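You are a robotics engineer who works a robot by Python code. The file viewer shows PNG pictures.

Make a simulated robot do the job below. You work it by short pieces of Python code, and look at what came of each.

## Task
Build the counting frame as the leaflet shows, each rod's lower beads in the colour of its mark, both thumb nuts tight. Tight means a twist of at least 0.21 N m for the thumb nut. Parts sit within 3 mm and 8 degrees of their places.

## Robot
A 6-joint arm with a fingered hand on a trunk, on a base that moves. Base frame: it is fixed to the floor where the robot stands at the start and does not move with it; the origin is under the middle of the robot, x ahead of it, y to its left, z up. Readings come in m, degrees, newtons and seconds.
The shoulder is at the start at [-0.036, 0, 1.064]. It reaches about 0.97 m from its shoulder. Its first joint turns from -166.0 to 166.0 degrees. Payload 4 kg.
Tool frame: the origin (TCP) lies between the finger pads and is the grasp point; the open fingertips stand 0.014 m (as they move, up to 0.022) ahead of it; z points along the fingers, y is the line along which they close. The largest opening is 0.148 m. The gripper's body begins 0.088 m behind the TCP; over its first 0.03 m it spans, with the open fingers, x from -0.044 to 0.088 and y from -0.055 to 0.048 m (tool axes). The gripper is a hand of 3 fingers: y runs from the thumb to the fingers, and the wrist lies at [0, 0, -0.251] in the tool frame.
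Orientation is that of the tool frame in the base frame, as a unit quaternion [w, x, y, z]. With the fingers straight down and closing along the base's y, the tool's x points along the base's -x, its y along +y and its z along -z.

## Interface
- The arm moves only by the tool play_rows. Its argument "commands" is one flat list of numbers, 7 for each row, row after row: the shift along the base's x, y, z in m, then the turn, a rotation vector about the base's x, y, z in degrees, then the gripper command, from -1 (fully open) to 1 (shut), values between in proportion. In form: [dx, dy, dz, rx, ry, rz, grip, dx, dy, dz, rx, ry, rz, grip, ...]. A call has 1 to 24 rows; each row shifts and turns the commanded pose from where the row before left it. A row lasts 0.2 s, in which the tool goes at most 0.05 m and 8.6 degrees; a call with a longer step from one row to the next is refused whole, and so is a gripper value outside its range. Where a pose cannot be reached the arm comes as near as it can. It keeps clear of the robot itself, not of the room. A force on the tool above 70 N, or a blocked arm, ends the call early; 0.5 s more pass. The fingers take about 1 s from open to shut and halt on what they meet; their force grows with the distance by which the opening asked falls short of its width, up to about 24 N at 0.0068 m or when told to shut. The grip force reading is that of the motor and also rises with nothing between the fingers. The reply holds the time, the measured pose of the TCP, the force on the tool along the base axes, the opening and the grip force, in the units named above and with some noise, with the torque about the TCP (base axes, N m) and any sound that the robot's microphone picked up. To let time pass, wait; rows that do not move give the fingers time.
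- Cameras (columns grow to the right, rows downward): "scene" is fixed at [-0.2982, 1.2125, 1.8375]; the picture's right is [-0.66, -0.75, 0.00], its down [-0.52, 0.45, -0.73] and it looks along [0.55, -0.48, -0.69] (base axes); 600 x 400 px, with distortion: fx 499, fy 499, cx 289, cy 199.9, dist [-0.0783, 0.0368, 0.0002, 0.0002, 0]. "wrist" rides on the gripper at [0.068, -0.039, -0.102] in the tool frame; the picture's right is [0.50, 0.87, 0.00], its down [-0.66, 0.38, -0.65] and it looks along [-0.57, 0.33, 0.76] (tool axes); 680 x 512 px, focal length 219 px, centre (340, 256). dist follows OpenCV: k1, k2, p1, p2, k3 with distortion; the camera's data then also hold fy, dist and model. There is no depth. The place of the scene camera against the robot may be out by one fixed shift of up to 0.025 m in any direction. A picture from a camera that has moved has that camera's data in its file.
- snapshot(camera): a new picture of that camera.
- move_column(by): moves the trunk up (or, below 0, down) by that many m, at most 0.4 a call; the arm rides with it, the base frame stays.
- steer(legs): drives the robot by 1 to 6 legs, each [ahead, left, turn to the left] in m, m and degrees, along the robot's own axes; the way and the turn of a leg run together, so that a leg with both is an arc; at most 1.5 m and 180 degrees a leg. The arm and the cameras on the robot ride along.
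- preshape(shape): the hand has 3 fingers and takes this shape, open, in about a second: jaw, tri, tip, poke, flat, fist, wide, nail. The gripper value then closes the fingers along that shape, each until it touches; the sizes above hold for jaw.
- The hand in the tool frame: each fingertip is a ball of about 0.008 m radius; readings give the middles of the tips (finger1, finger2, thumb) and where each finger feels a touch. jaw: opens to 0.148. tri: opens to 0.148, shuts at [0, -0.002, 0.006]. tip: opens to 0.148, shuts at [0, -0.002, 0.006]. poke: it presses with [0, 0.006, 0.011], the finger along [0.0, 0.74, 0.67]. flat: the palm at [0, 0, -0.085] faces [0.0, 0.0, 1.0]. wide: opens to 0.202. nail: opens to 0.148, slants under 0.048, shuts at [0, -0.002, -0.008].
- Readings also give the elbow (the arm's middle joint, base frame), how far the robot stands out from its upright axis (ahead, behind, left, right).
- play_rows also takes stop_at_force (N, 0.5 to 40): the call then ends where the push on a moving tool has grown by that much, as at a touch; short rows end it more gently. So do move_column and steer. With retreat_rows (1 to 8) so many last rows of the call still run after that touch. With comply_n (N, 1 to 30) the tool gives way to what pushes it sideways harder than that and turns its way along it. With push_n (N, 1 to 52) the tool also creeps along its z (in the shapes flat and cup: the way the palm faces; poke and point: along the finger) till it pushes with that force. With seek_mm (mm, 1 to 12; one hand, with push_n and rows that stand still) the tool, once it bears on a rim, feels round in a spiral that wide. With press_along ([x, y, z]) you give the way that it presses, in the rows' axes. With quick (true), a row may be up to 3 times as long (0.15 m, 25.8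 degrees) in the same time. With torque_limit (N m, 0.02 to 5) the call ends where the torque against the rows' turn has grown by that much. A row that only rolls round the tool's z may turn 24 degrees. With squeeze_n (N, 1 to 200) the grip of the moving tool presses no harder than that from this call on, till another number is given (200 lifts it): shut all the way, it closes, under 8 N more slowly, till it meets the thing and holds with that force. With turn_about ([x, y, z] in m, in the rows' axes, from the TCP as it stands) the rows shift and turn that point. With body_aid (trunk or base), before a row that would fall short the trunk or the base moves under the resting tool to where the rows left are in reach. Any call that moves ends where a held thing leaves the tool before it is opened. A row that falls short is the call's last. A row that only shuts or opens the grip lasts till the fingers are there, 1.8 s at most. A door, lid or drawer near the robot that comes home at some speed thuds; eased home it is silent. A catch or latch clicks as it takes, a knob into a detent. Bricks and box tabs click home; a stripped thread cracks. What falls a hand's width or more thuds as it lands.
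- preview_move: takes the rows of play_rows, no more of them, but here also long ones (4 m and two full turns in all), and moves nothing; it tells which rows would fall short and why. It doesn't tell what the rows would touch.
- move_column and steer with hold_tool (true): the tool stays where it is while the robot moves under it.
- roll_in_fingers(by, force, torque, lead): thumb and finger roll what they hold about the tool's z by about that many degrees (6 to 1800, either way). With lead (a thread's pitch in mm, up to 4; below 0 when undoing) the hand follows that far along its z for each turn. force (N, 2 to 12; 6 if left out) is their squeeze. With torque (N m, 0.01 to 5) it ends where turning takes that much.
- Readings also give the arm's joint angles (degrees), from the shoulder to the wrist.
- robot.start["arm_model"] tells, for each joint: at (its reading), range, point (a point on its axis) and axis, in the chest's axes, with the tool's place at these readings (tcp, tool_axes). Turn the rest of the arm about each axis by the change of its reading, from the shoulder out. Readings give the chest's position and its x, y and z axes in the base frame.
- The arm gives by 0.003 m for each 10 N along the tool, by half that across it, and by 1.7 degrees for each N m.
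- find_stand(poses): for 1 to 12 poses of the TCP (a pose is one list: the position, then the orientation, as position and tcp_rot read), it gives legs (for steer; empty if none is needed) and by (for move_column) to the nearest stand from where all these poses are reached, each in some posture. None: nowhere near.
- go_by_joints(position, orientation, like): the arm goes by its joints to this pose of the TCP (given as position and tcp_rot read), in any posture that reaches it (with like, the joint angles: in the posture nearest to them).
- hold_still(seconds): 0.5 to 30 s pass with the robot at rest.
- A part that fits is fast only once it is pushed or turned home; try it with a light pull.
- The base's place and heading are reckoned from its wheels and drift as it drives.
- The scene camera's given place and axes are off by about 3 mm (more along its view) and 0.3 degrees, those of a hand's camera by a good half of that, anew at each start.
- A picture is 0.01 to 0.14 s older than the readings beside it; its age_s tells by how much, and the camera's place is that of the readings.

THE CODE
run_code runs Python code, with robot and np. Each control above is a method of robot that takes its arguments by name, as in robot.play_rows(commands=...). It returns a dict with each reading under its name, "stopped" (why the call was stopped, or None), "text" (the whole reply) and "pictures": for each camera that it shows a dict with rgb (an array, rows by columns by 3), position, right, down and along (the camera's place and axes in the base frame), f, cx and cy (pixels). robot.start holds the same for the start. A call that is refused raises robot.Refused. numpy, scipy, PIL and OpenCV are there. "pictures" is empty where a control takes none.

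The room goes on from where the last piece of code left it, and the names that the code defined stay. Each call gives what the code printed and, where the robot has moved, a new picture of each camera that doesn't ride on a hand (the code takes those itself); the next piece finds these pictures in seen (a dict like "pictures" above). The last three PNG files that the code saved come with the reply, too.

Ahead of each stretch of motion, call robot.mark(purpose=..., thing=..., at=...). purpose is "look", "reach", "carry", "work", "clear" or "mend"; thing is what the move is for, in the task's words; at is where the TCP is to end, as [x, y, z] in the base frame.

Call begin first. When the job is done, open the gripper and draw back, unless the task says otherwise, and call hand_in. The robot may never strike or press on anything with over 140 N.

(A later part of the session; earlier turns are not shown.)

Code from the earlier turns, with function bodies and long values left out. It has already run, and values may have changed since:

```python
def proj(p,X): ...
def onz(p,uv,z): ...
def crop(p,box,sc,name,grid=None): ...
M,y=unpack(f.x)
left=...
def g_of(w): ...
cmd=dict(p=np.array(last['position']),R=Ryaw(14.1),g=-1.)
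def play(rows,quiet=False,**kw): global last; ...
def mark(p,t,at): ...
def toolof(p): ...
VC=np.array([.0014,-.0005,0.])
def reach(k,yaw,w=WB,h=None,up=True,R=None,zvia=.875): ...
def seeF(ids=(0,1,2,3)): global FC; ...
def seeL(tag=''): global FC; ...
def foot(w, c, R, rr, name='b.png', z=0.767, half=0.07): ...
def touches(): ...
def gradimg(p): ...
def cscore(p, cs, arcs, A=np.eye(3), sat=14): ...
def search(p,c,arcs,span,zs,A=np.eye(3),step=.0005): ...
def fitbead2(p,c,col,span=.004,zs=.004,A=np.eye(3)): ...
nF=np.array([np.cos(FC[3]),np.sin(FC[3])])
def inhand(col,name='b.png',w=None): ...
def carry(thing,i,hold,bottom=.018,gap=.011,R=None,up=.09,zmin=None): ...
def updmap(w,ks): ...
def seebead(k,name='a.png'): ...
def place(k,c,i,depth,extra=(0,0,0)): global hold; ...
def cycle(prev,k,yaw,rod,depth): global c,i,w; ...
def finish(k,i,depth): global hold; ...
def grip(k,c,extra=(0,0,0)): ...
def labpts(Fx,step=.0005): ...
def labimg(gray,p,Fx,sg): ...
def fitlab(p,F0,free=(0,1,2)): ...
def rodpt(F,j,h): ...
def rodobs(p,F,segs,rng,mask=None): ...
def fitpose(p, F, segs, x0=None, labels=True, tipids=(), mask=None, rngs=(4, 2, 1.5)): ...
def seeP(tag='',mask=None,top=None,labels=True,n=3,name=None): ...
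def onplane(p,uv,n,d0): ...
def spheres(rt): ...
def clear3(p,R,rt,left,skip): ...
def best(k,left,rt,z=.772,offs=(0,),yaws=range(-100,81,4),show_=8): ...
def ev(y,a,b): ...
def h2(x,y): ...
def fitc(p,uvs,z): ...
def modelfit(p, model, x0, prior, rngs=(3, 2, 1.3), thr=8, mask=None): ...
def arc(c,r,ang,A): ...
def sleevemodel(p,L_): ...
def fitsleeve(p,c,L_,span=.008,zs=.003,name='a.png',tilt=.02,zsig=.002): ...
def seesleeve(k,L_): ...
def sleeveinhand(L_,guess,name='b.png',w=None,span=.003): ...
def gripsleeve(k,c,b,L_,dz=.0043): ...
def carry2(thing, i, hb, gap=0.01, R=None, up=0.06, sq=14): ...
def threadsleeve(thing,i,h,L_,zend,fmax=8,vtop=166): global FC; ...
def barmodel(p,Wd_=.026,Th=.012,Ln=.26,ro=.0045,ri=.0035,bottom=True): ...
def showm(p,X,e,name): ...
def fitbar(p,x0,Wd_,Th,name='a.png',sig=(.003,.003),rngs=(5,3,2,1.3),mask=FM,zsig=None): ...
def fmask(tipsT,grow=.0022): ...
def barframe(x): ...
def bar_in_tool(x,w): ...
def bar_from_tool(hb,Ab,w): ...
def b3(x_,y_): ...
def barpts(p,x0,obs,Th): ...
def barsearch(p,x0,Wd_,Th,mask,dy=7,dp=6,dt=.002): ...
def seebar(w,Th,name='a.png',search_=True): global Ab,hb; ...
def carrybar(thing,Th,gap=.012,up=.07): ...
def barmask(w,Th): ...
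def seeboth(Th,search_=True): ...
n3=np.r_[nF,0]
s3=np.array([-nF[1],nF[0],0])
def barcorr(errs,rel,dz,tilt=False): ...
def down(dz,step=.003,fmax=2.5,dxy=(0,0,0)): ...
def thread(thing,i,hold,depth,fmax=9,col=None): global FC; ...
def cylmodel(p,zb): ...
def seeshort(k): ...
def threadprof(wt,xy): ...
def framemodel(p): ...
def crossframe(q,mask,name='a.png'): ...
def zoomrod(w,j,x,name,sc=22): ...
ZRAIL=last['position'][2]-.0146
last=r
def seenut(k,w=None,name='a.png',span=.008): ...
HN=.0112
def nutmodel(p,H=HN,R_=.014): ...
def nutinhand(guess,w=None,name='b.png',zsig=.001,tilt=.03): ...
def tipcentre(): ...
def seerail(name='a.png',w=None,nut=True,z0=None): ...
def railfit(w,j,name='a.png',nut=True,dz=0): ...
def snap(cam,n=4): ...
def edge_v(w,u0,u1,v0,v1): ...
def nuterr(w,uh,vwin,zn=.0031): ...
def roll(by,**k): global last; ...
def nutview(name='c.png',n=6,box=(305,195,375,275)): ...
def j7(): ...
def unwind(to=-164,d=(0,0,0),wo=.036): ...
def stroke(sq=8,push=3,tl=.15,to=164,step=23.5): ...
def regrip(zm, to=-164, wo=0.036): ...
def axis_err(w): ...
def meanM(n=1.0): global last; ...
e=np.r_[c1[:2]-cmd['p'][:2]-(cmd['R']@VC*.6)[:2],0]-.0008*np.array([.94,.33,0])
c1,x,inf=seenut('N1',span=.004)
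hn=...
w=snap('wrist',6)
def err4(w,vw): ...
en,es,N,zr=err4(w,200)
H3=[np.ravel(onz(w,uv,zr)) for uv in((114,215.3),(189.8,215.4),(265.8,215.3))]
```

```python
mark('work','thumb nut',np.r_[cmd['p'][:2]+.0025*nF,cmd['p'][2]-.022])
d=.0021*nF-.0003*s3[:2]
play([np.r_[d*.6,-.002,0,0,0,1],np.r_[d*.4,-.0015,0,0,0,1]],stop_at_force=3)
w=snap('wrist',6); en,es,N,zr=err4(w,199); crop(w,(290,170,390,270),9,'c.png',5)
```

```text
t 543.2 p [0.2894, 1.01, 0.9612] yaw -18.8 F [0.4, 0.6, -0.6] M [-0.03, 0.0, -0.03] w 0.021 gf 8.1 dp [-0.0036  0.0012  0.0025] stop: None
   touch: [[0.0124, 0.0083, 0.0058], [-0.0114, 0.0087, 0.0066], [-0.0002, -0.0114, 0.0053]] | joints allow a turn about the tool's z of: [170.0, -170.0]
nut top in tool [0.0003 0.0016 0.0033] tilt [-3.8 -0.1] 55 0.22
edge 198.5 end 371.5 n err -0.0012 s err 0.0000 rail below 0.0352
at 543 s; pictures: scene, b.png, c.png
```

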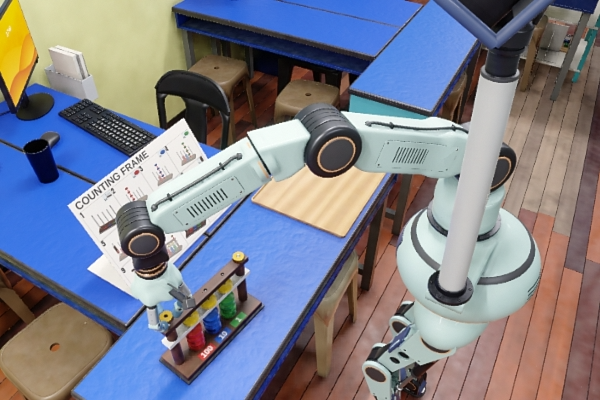

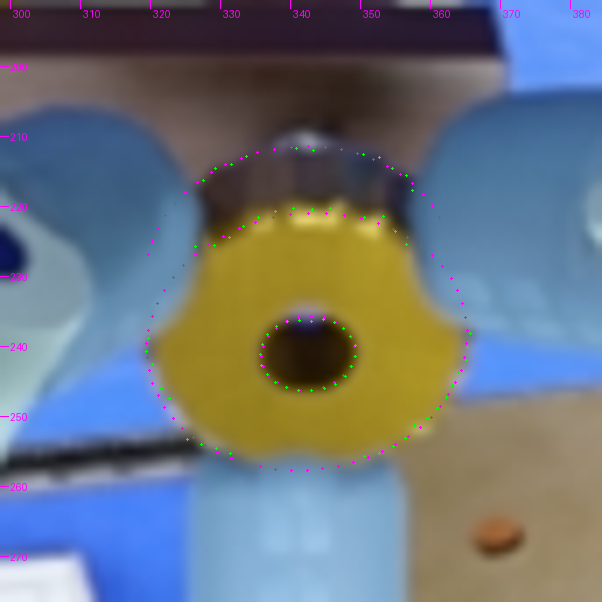

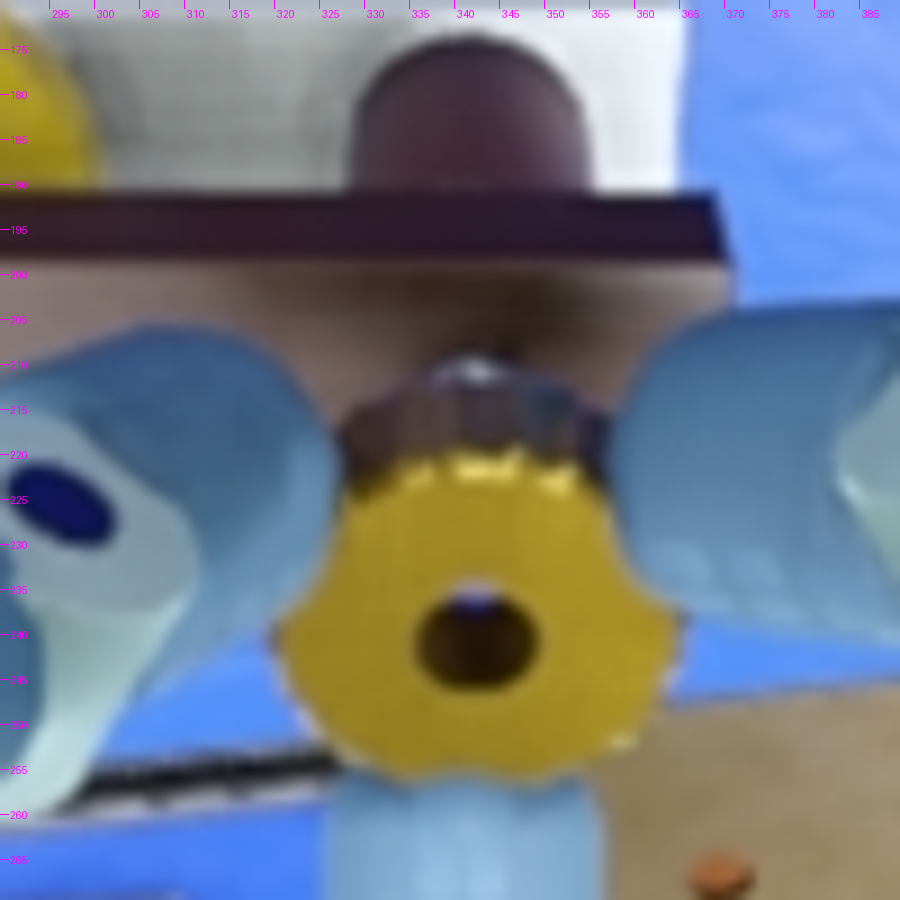

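```python
down(.0175,step=.0025,fmax=3.5,dxy=.0004*n3); print('gap',last['position'][2]-.0146-ZRAIL,last['fingertips']); w=nutview(box=(295,185,385,275))
```

```text
t 545.5 p [0.2904, 1.0081, 0.9445] yaw -18.8 F [-1.1, 0.4, 0.1] M [-0.05, -0.03, 0.01] w 0.021 gf 8.1 dp [-0.003  -0.0008  0.0025] stop: stopped in row 8: the force on the tool changed by as much as was asked; the commanded pose now lies on the row's line, as far along as the tool got
   touch: [[0.0122, 0.0094, 0.0056], [-0.0124, 0.0083, 0.0059], [-0.001, -0.012, 0.0053]] | joints allow a turn about the tool's z of: [170.0, -170.0] | stopped in row 8: the force on the tool changed by as much as was asked; the commanded pose now lies on the row's line, as far along as the tool got
gap 0.0039000000000000146 [[0.0173, 0.0105, 0.0062], [-0.0171, 0.0097, 0.0057], [0.0006, -0.0168, 0.0065]]
at 546 s; pictures: scene, c.png
```

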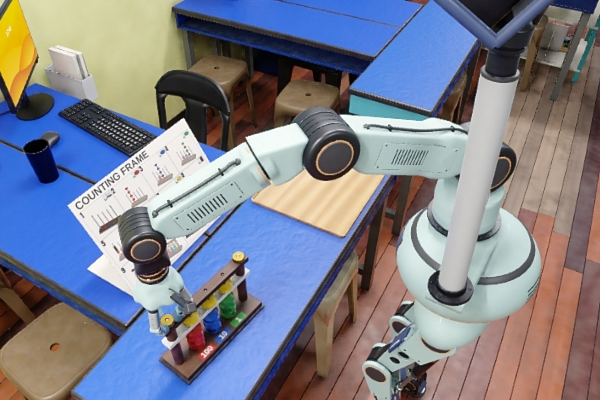

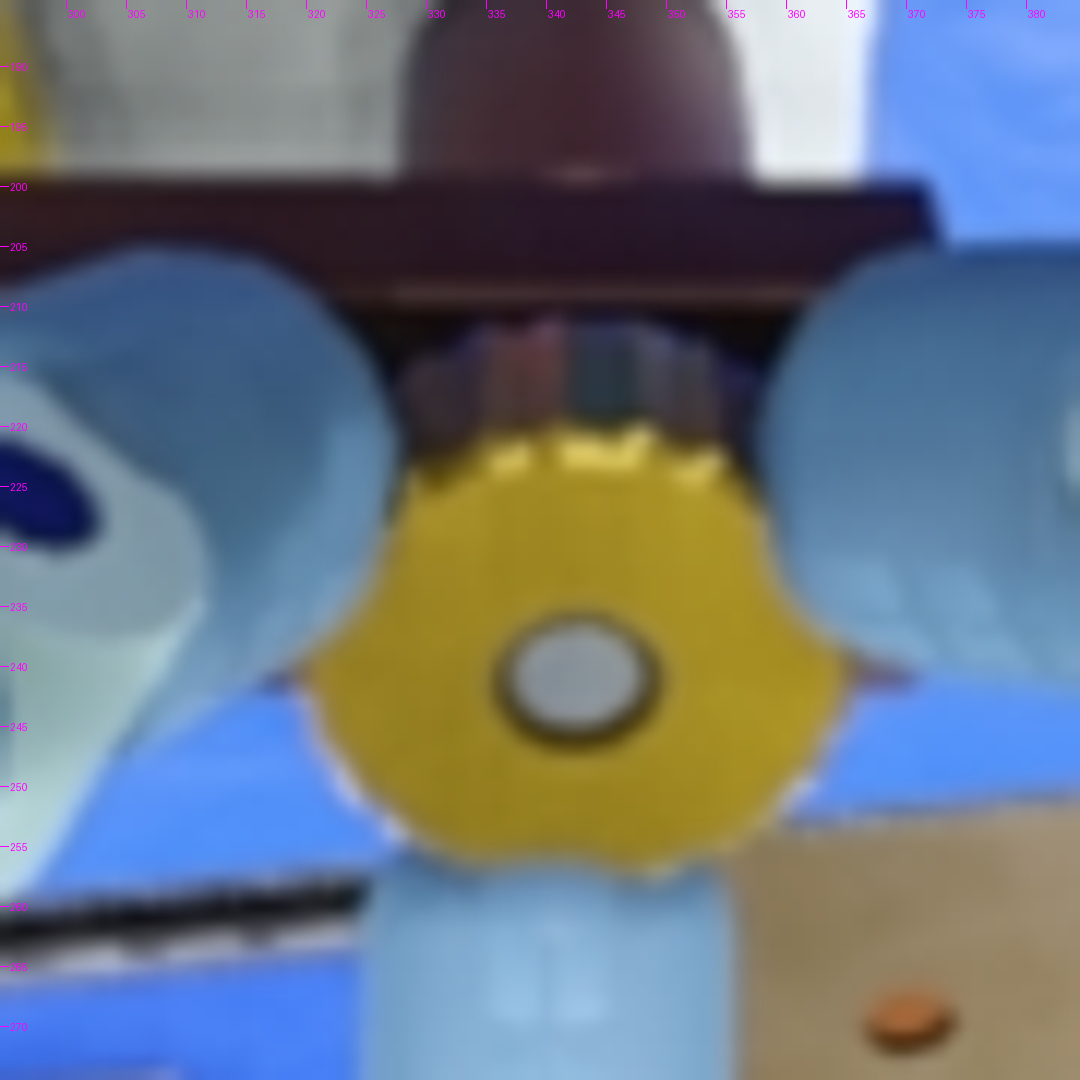

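```python
a0=j7(); a=164-a0; n=int(np.ceil(a/23.5)); z0=last['position'][2]
play([[0,0,0,0,0,-a/n,1]]*n,push_n=3,torque_limit=.15); print('turned',j7()-a0,'advance',z0-last['position'][2]); w=nutview()
```

```text
t 547.4 p [0.2897, 1.0104, 0.9442] yaw 177.1 F [-4.0, 3.8, 1.9] M [0.02, 0.01, 0.02] w 0.0235 gf 7.9 dp [0. 0. 0.] stop: None
   touch: [[0.0114, 0.006, 0.0051], [-0.0111, 0.0086, 0.0065], [0.0, -0.0127, 0.0054]] | joints allow a turn about the tool's z of: [0.0, -330.0]
turned 164.10000000000002 advance 0.00029999999999996696
at 547 s; pictures: scene, c.png
```

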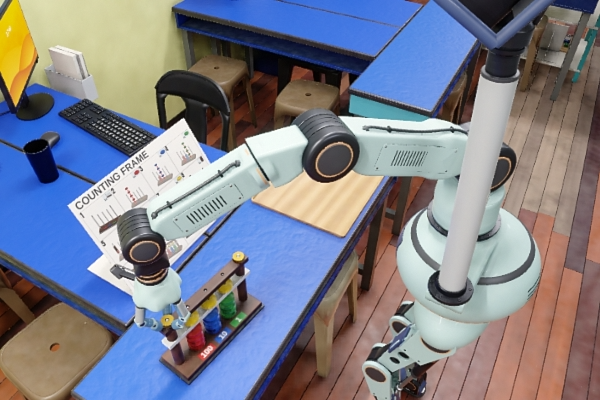

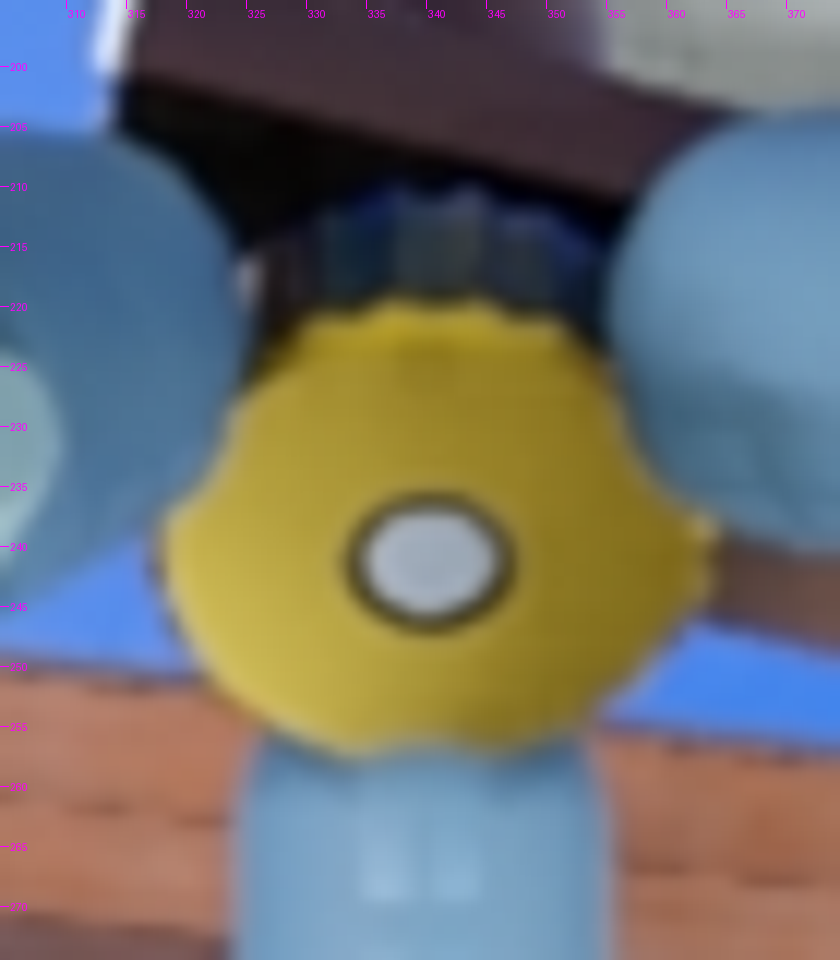

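```python
def regrip(dz=0,to=-164,wo=.036,dxy=(0,0)):
    a=j7()-to; n=int(np.ceil(a/23.5))
    rows=[[0,0,0,0,0,0,g_of(wo)]]+([[dxy[0],dxy[1],dz,0,0,0,g_of(wo)]] if abs(dz)+np.hypot(*dxy)>.0004 else [])+[[0,0,0,0,0,a/n,g_of(wo)]]*n
    play(rows,quiet=True); print('regrip',last['position'],j7())
regrip(.0006,dxy=(-.0007,.0007)); w=nutview('b.png')
stroke(push=3,tl=.12); w=nutview()
```

```text
regrip [0.2895, 1.0094, 0.946] -163.8
closed [0.2896, 1.0098, 0.946] [-0.4, 0.3, 0.3] 0.0223 [-0.0001 -0.0003]
t 557.2 p [0.2887, 1.0101, 0.9424] yaw 176.8 F [0.0, 1.8, 2.5] M [0.02, 0.0, 0.05] w 0.0225 gf 8.1 dp [0. 0. 0.] stop: None
   touch: [[0.0129, 0.0071, 0.0049], [-0.0107, 0.007, 0.0059], [0.0, -0.0144, 0.006]] | joints allow a turn about the tool's z of: [0.0, -330.0]
turned 327.8 advance 0.0036 gap 0.0018
at 557 s; pictures: scene, b.png, c.png
```

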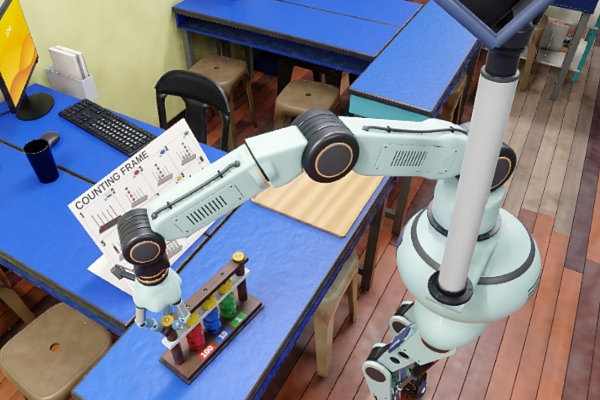

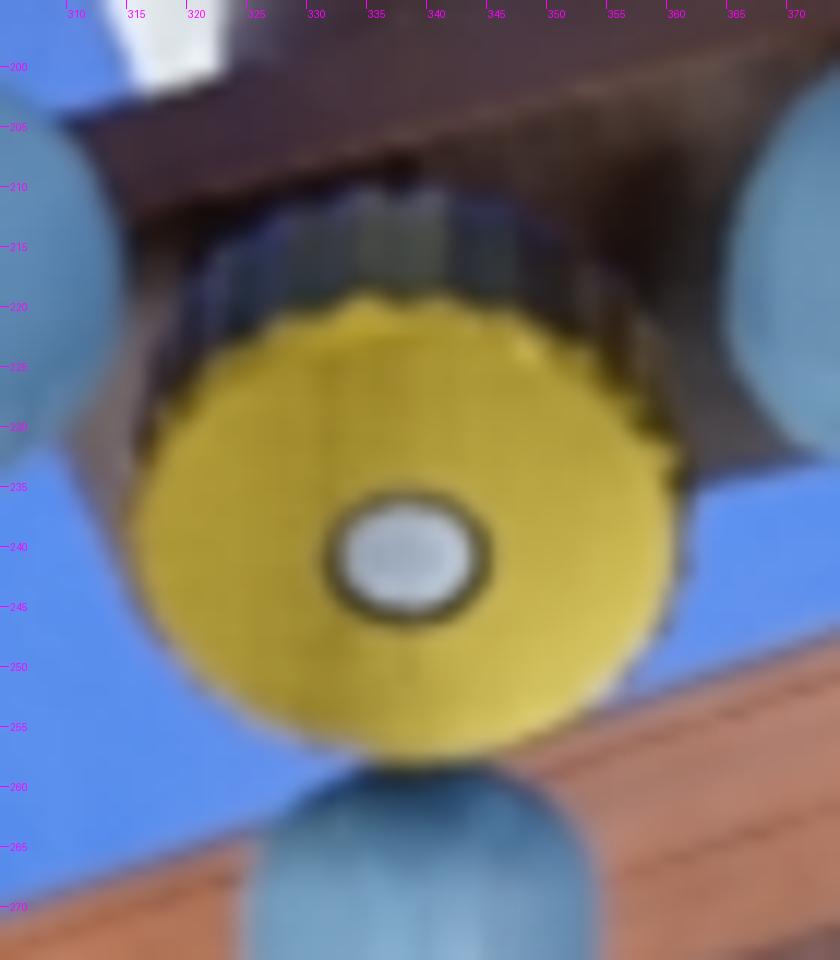

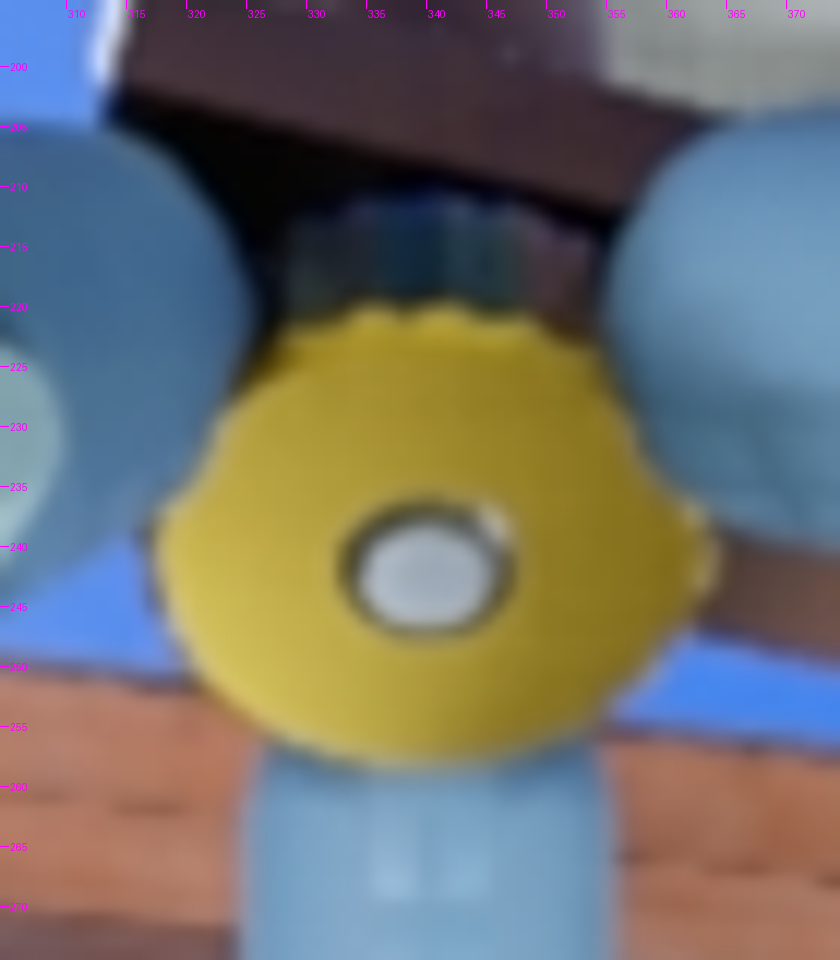

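```python
regrip(0); stroke(push=0,tl=.12); w=nutview('b.png')
```

```text
regrip [0.2887, 1.0099, 0.9421] -164.5
closed [0.2895, 1.0097, 0.9417] [1.4, 1.8, 0.2] 0.0216 [0.0004 0.0006]
t 566.3 p [0.2894, 1.0097, 0.9415] yaw 177.1 F [1.0, 1.8, 0.4] M [0.03, -0.01, 0.05] w 0.0196 gf 7.4 dp [ 0.0007 -0.0004 -0.0009] stop: None
   touch: [[0.0113, 0.0074, 0.0054], [-0.0121, 0.0068, 0.0065], [-0.0014, -0.0131, 0.0066]] | joints allow a turn about the tool's z of: [0.0, -330.0]
turned 328.0 advance 0.0002 gap 0.0009
at 566 s; pictures: scene, b.png
```

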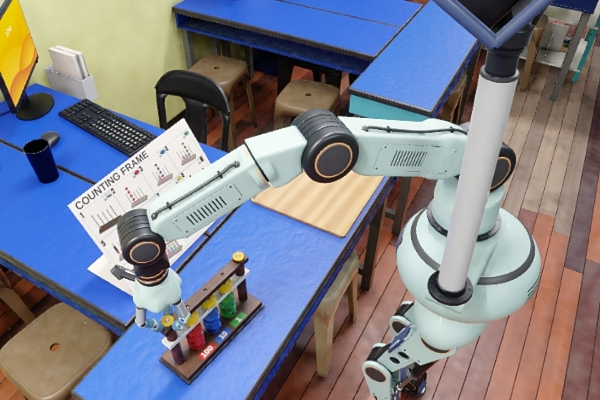

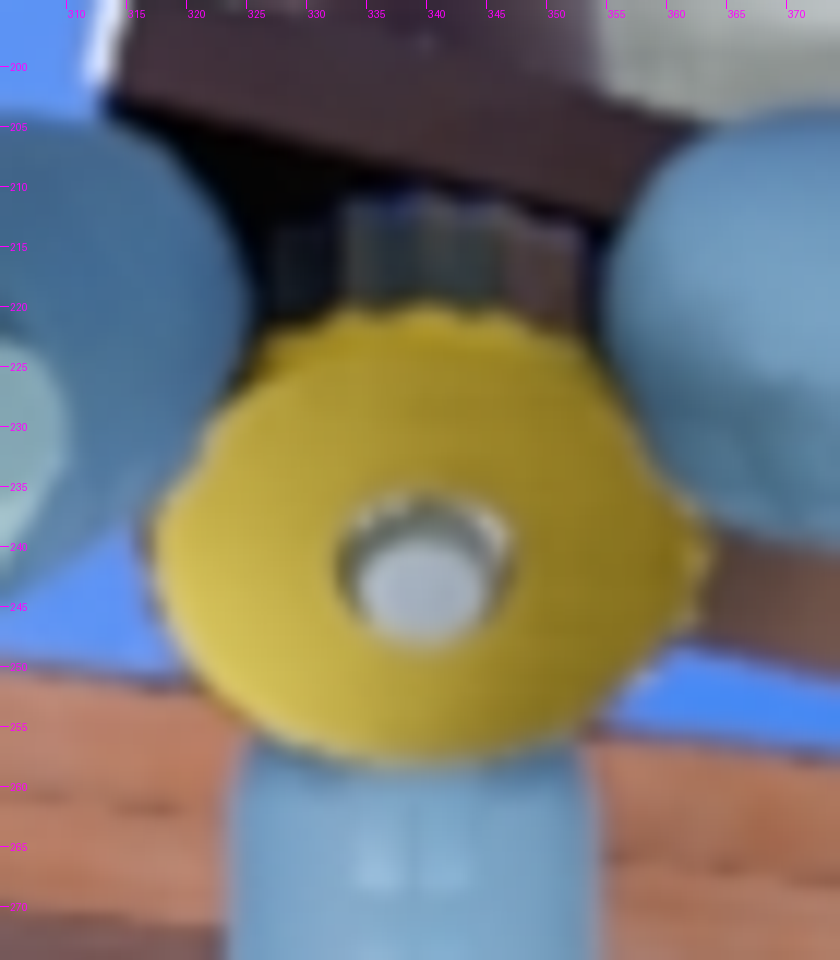

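```python
regrip(.0007,dxy=(.0002,.0003)); stroke(push=0,tl=.12); w=nutview('b.png')
if not last['stopped']:
    regrip(0); stroke(push=0,tl=.12); w=nutview('c.png')
```

```text
regrip [0.2907, 1.0112, 0.9441] -163.7
closed [0.2901, 1.0116, 0.9425] [1.5, 0.1, 0.3] 0.0231 [-0.0014  0.0015]
t 575.6 p [0.2893, 1.0117, 0.9415] yaw 176.6 F [1.5, 2.0, 0.2] M [-0.01, -0.02, 0.02] w 0.0231 gf 8.8 dp [ 0.0004  0.0013 -0.0016] stop: None
   touch: [[0.0116, 0.0077, 0.0058], [-0.0121, 0.0068, 0.0049], [-0.0005, -0.0131, 0.0063]] | joints allow a turn about the tool's z of: [0.0, -330.0]
turned 328.2 advance 0.001 gap 0.0009
regrip [0.2876, 1.0103, 0.943] -164.6
closed [0.2897, 1.0095, 0.9413] [-0.1, -0.6, 0.2] 0.0239 [ 0.0001 -0.0004]
t 584.4 p [0.2905, 1.0107, 0.9417] yaw 177.4 F [-1.0, -2.6, -2.0] M [0.01, -0.01, 0.08] w 0.0236 gf 8.1 dp [ 0.0016  0.0003 -0.0014] stop: None
   touch: [[0.0102, 0.0068, 0.0061], [-0.0122, 0.0054, 0.0054], [-0.0017, -0.014, 0.006]] | joints allow a turn about the tool's z of: [0.0, -330.0]
turned 328.0 advance -0.0004 gap 0.0011
at 584 s; pictures: scene, b.png, c.png
```

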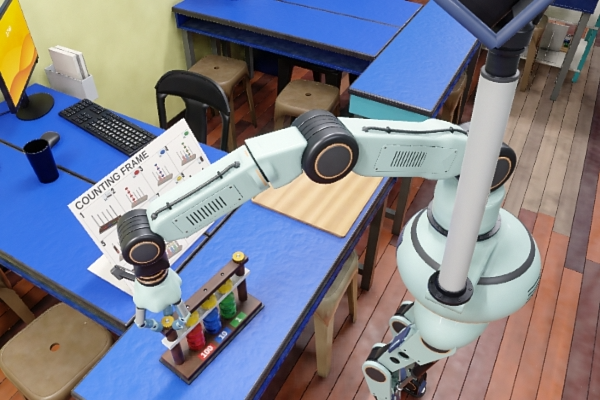

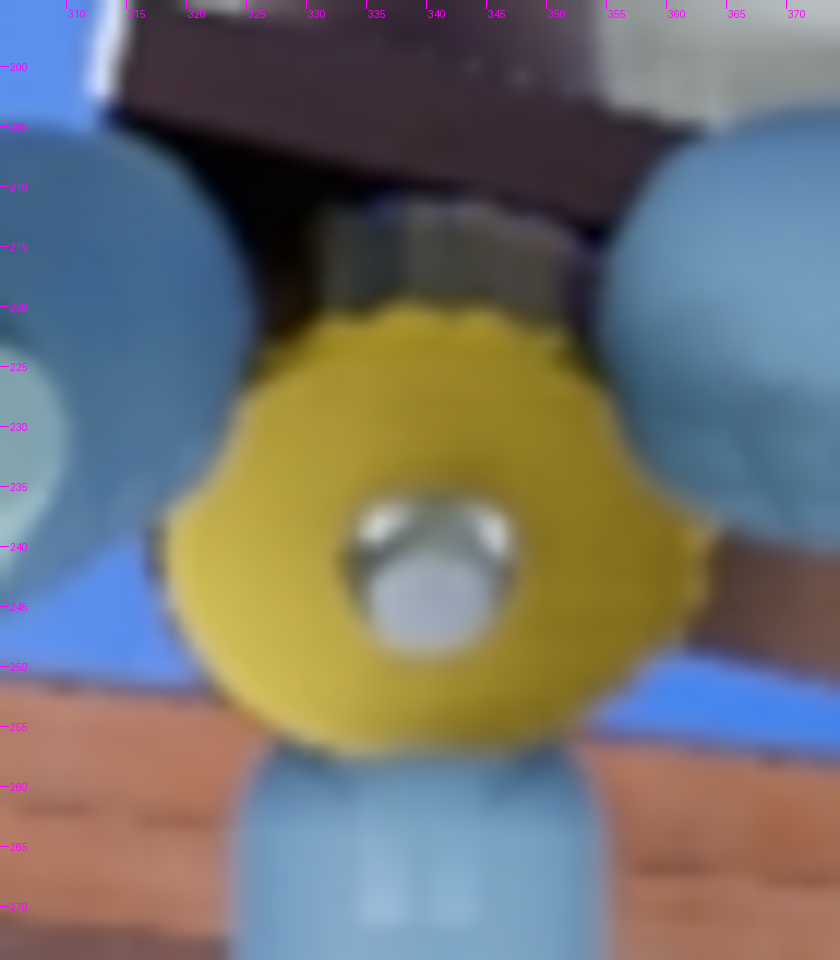

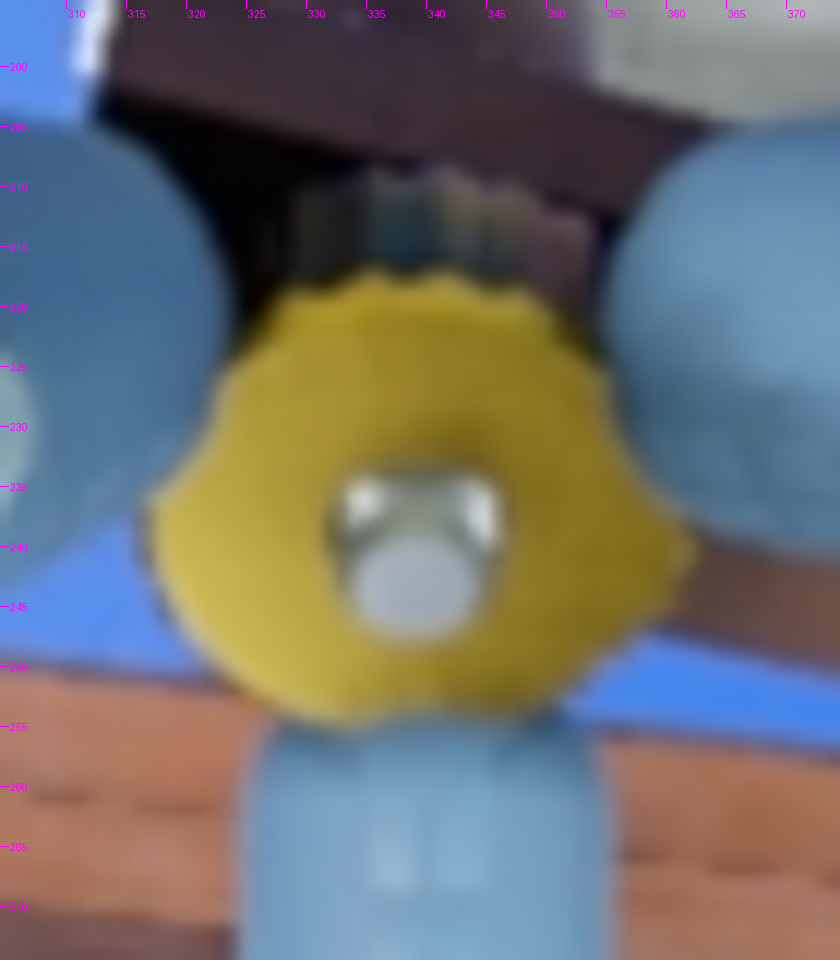

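```python
regrip(-.0009,to=-40,dxy=(0,-.0002)); w=nutview('b.png')
play([[0,0,0,0,0,0,1]],squeeze_n=18); print(last['fingertips'])
a0=j7(); play([[0,0,0,0,0,-4,1]]*24,torque_limit=.17); print('turned',j7()-a0); w=nutview()
```

```text
regrip [0.2908, 1.0111, 0.941] -39.6
t 589.7 p [0.2907, 1.0111, 0.9405] yaw 20.6 F [0.4, -0.6, 0.0] M [-0.03, -0.01, 0.04] w 0.0232 gf 12.8 dp [ 0.0018  0.0009 -0.0017] stop: None
   mean force: [-0.23, 0.2, 0.18] | touch: [[0.0118, 0.008, 0.0058], [-0.0112, 0.007, 0.0063], [0.0, -0.0131, 0.0056]] | joints allow a turn about the tool's z of: [210.0, -130.0]
[[0.0165, 0.0092, 0.0063], [-0.0162, 0.0094, 0.0063], [0.0002, -0.0174, 0.0053]]
t 595.9 p [0.2908, 1.01, 0.9409] yaw -47.0 F [1.6, -0.7, 0.3] M [0.0, 0.02, 0.17] w 0.0233 gf 17.6 dp [0. 0. 0.] stop: stopped in row 18: the torque grew by the amount asked; the commanded pose is now the measured one
   touch: [[0.0127, 0.006, 0.0062], [-0.0105, 0.0063, 0.005], [0.0004, -0.0132, 0.0048]] | joints allow a turn about the tool's z of: [140.0, -200.0] | stopped in row 18: the torque grew by the amount asked; the commanded pose is now the measured one
turned 67.5
at 596 s; pictures: scene, b.png, c.png
```

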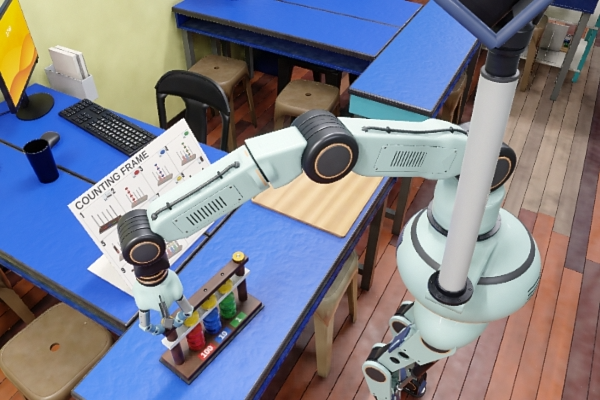

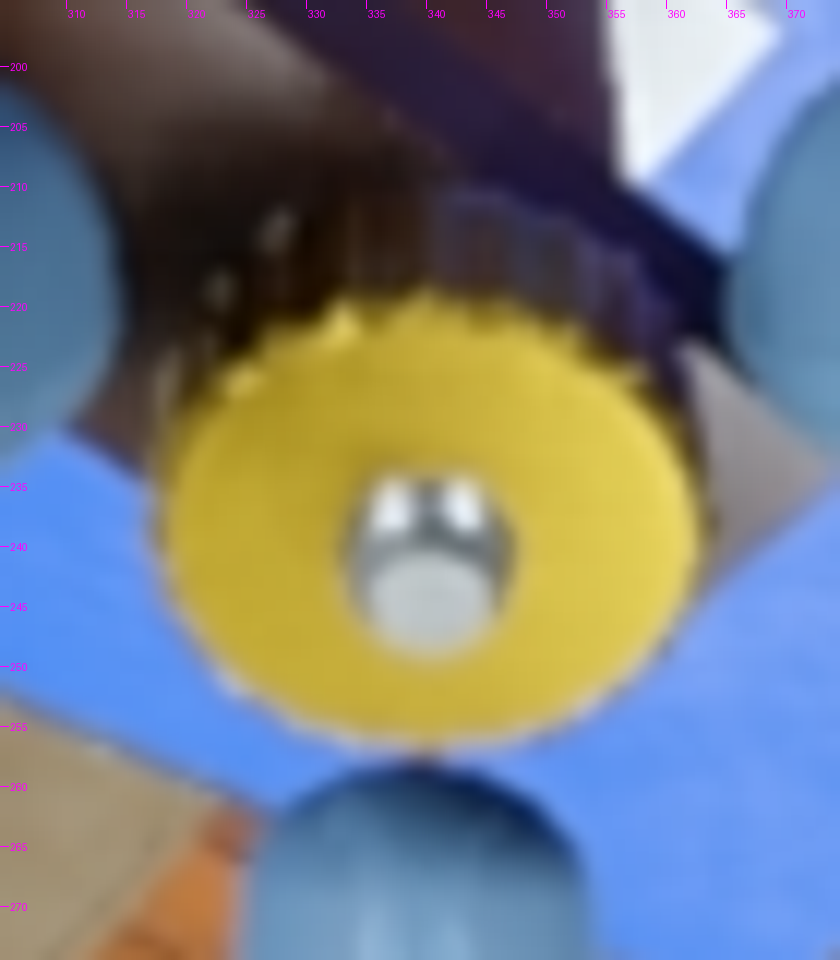

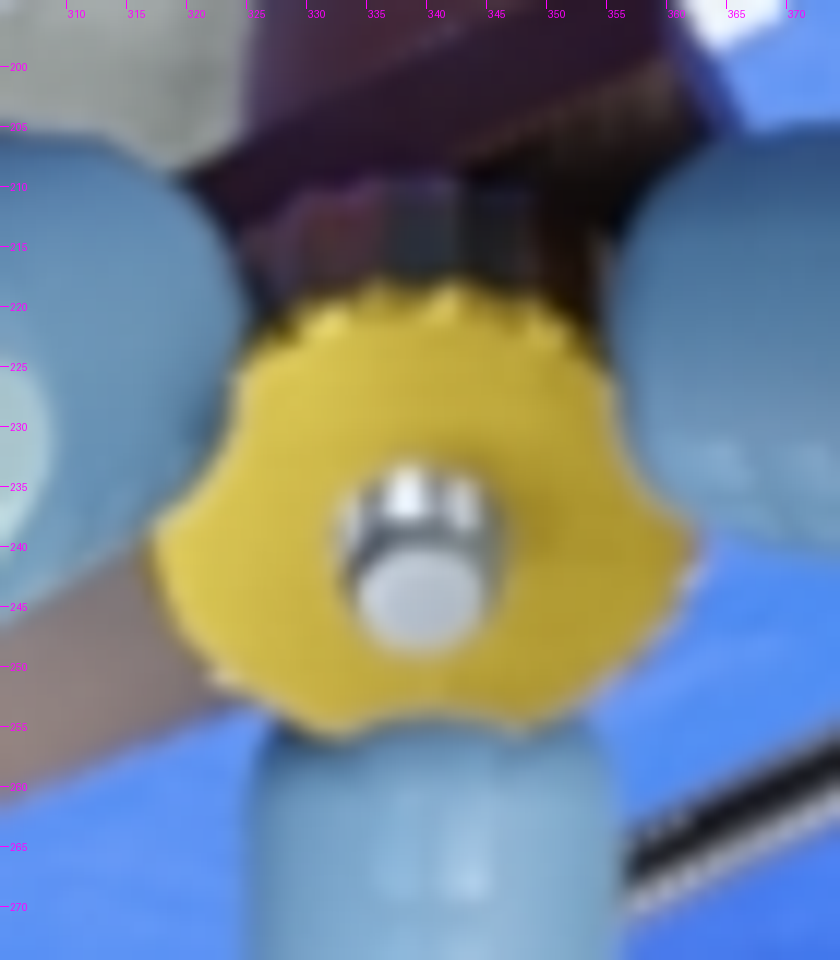

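```python
A0=j7()
for k_ in range(7):
    play([[0,0,0,0,0,-2,1]]*4,torque_limit=.2,quiet=True); print('turned',round(j7()-A0,1),last['moment'],last['force'],last['position'][2],last['stopped'],[t.round(4).tolist() for t in touches()])
    if last['moment'][2]>.305 or last['stopped']: break
ms=[]
for _ in range(2): meanM(.5); ms.append(last['moment'][2])
print(ms); w=nutview()
```

```text
turned 8.2 [0.05, 0.06, 0.26] [2.1, -2.7, 0.0] 0.9409 None [[0.0127, 0.0052, 0.0055], [-0.01, 0.0067, 0.0052], [0.0014, -0.014, 0.0052]]
turned 16.1 [-0.01, -0.04, 0.17] [-0.5, 3.3, 0.2] 0.9404 None [[0.0109, 0.0057, 0.004], [-0.0129, 0.0059, 0.0043], [-0.001, -0.0153, 0.0053]]
turned 24.2 [-0.04, -0.01, 0.28] [1.7, 2.4, 0.3] 0.9403 None [[0.0114, 0.0047, 0.0057], [-0.0126, 0.0066, 0.0058], [-0.0004, -0.0142, 0.0037]]
turned 32.0 [0.0, -0.01, 0.39] [0.5, 3.6, 0.3] 0.9404 None [[0.0121, 0.0038, 0.005], [-0.012, 0.0081, 0.0048], [-0.0001, -0.0135, 0.0044]]
[0.14, 0.08]
at 602 s; pictures: scene, c.png
```

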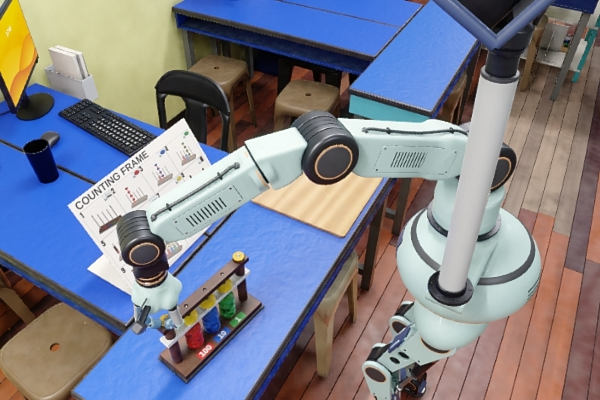

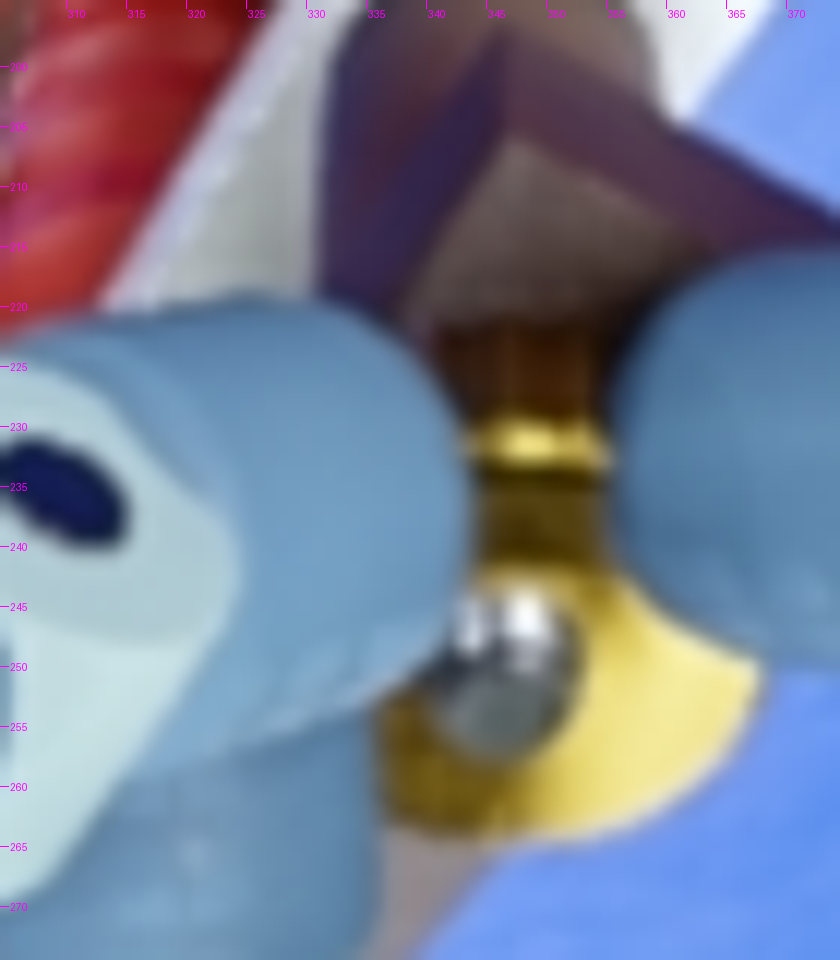

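```python
print(last['text']); w=snap('wrist',4); crop(w,(190,100,500,350),3,'a.png',10); s=snap('scene',6); crop(s,(120,230,280,395),6,'b.png',10)
```

```text
time_s: 602.1
position: [0.2858, 1.0142, 0.9426]
tcp_rot: [-0.003, 0.639, 0.769, 0.001]
force: [-5.0, 9.1, 1.0]
mean force: [-5.87, 9.18, 1.39]
moment: [0.0, 0.08, 0.08]
width: 0.0178
gripper_force: 18.2
shape: tip
fingertips: [[0.0099, 0.0124, 0.0052], [-0.009, -0.0094, -0.0019], [0.0003, -0.0075, 0.0]]
touch: [[0.0072, 0.0142, 0.0072], -, [-0.0037, -0.0074, 0.0044]]
joint angles: [-55.6, 63.1, 0.0, 46.9, -3.2, 67.5, 60.4]
elbow: [0.1798, 0.6955, 1.2899]
trunk travel left (down, up): [-0.315, 0.002]
robot x, y, heading: [0.0539, 0.3644, 14.1]
stands out: [0.438, 0.26, 0.667, 0.26]
chest position: [0.0191, 0.3575, 1.1697]
chest axes: [[0.9673, 0.2437, -0.0707], [-0.2444, 0.9697, -0.0009], [0.0684, 0.0181, 0.9975]]
stops so far: 1
at 602 s; pictures: a.png, b.png
```

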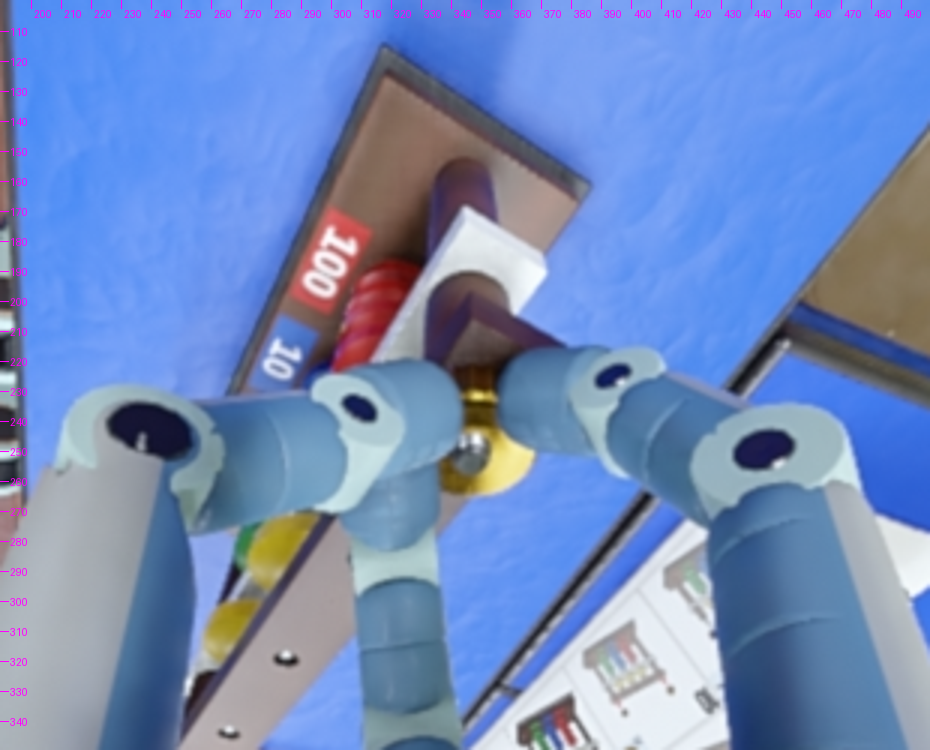

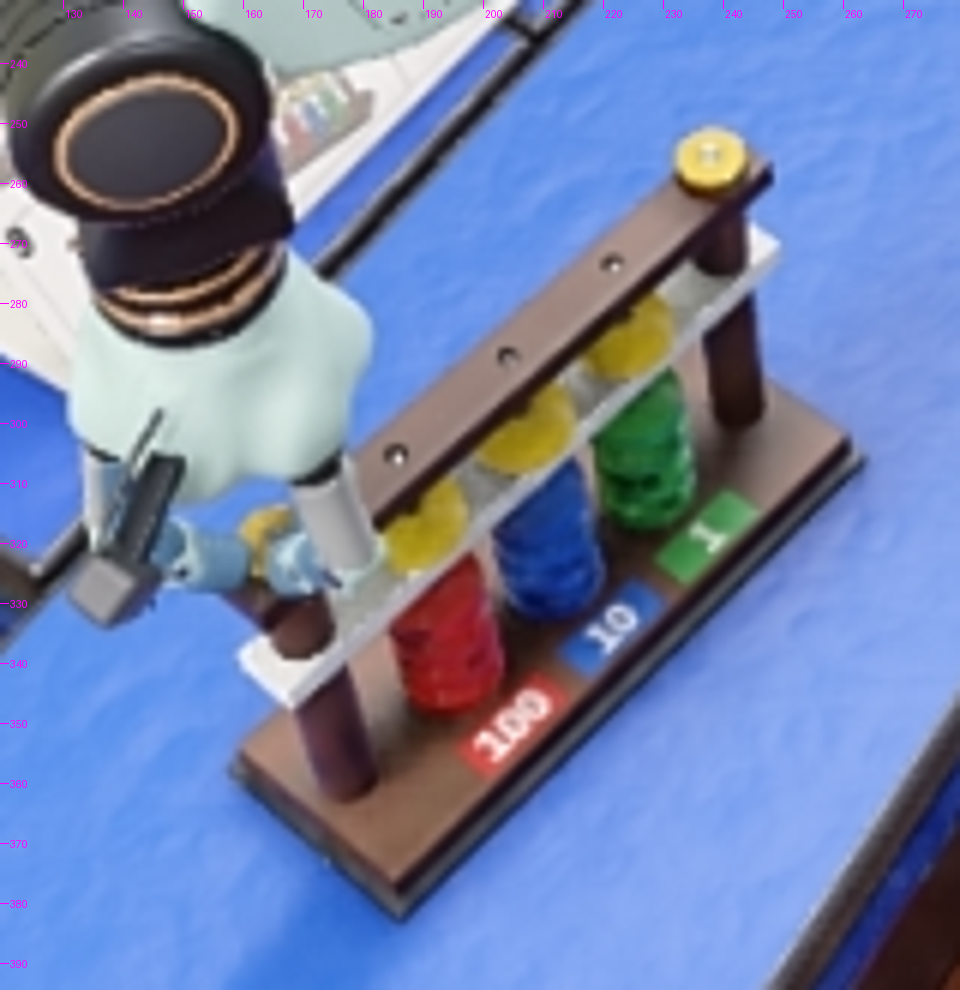

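```python
mark('mend','thumb nut',last['position'])
play([[0,0,0,0,0,0,g_of(.040)]]); print(last['fingertips'])
w=nutview('a.png',box=(295,185,385,275)); s=snap('scene',6); crop(s,(120,230,280,395),6,'b.png',10)
```

```text
t 604.4 p [0.2854, 1.0146, 0.9427] yaw -79.5 F [0.4, 0.0, -0.4] M [-0.01, 0.02, 0.0] w 0.0411 gf 0.0 dp [-0.0054  0.0046  0.0018] stop: None
   mean force: [-0.28, 0.13, 0.54] | joints allow a turn about the tool's z of: [110.0, -230.0]
[[0.0249, 0.0136, 0.0062], [-0.026, 0.0144, 0.0062], [0.0002, -0.027, 0.006]]
at 604 s; pictures: scene, a.png, b.png
```

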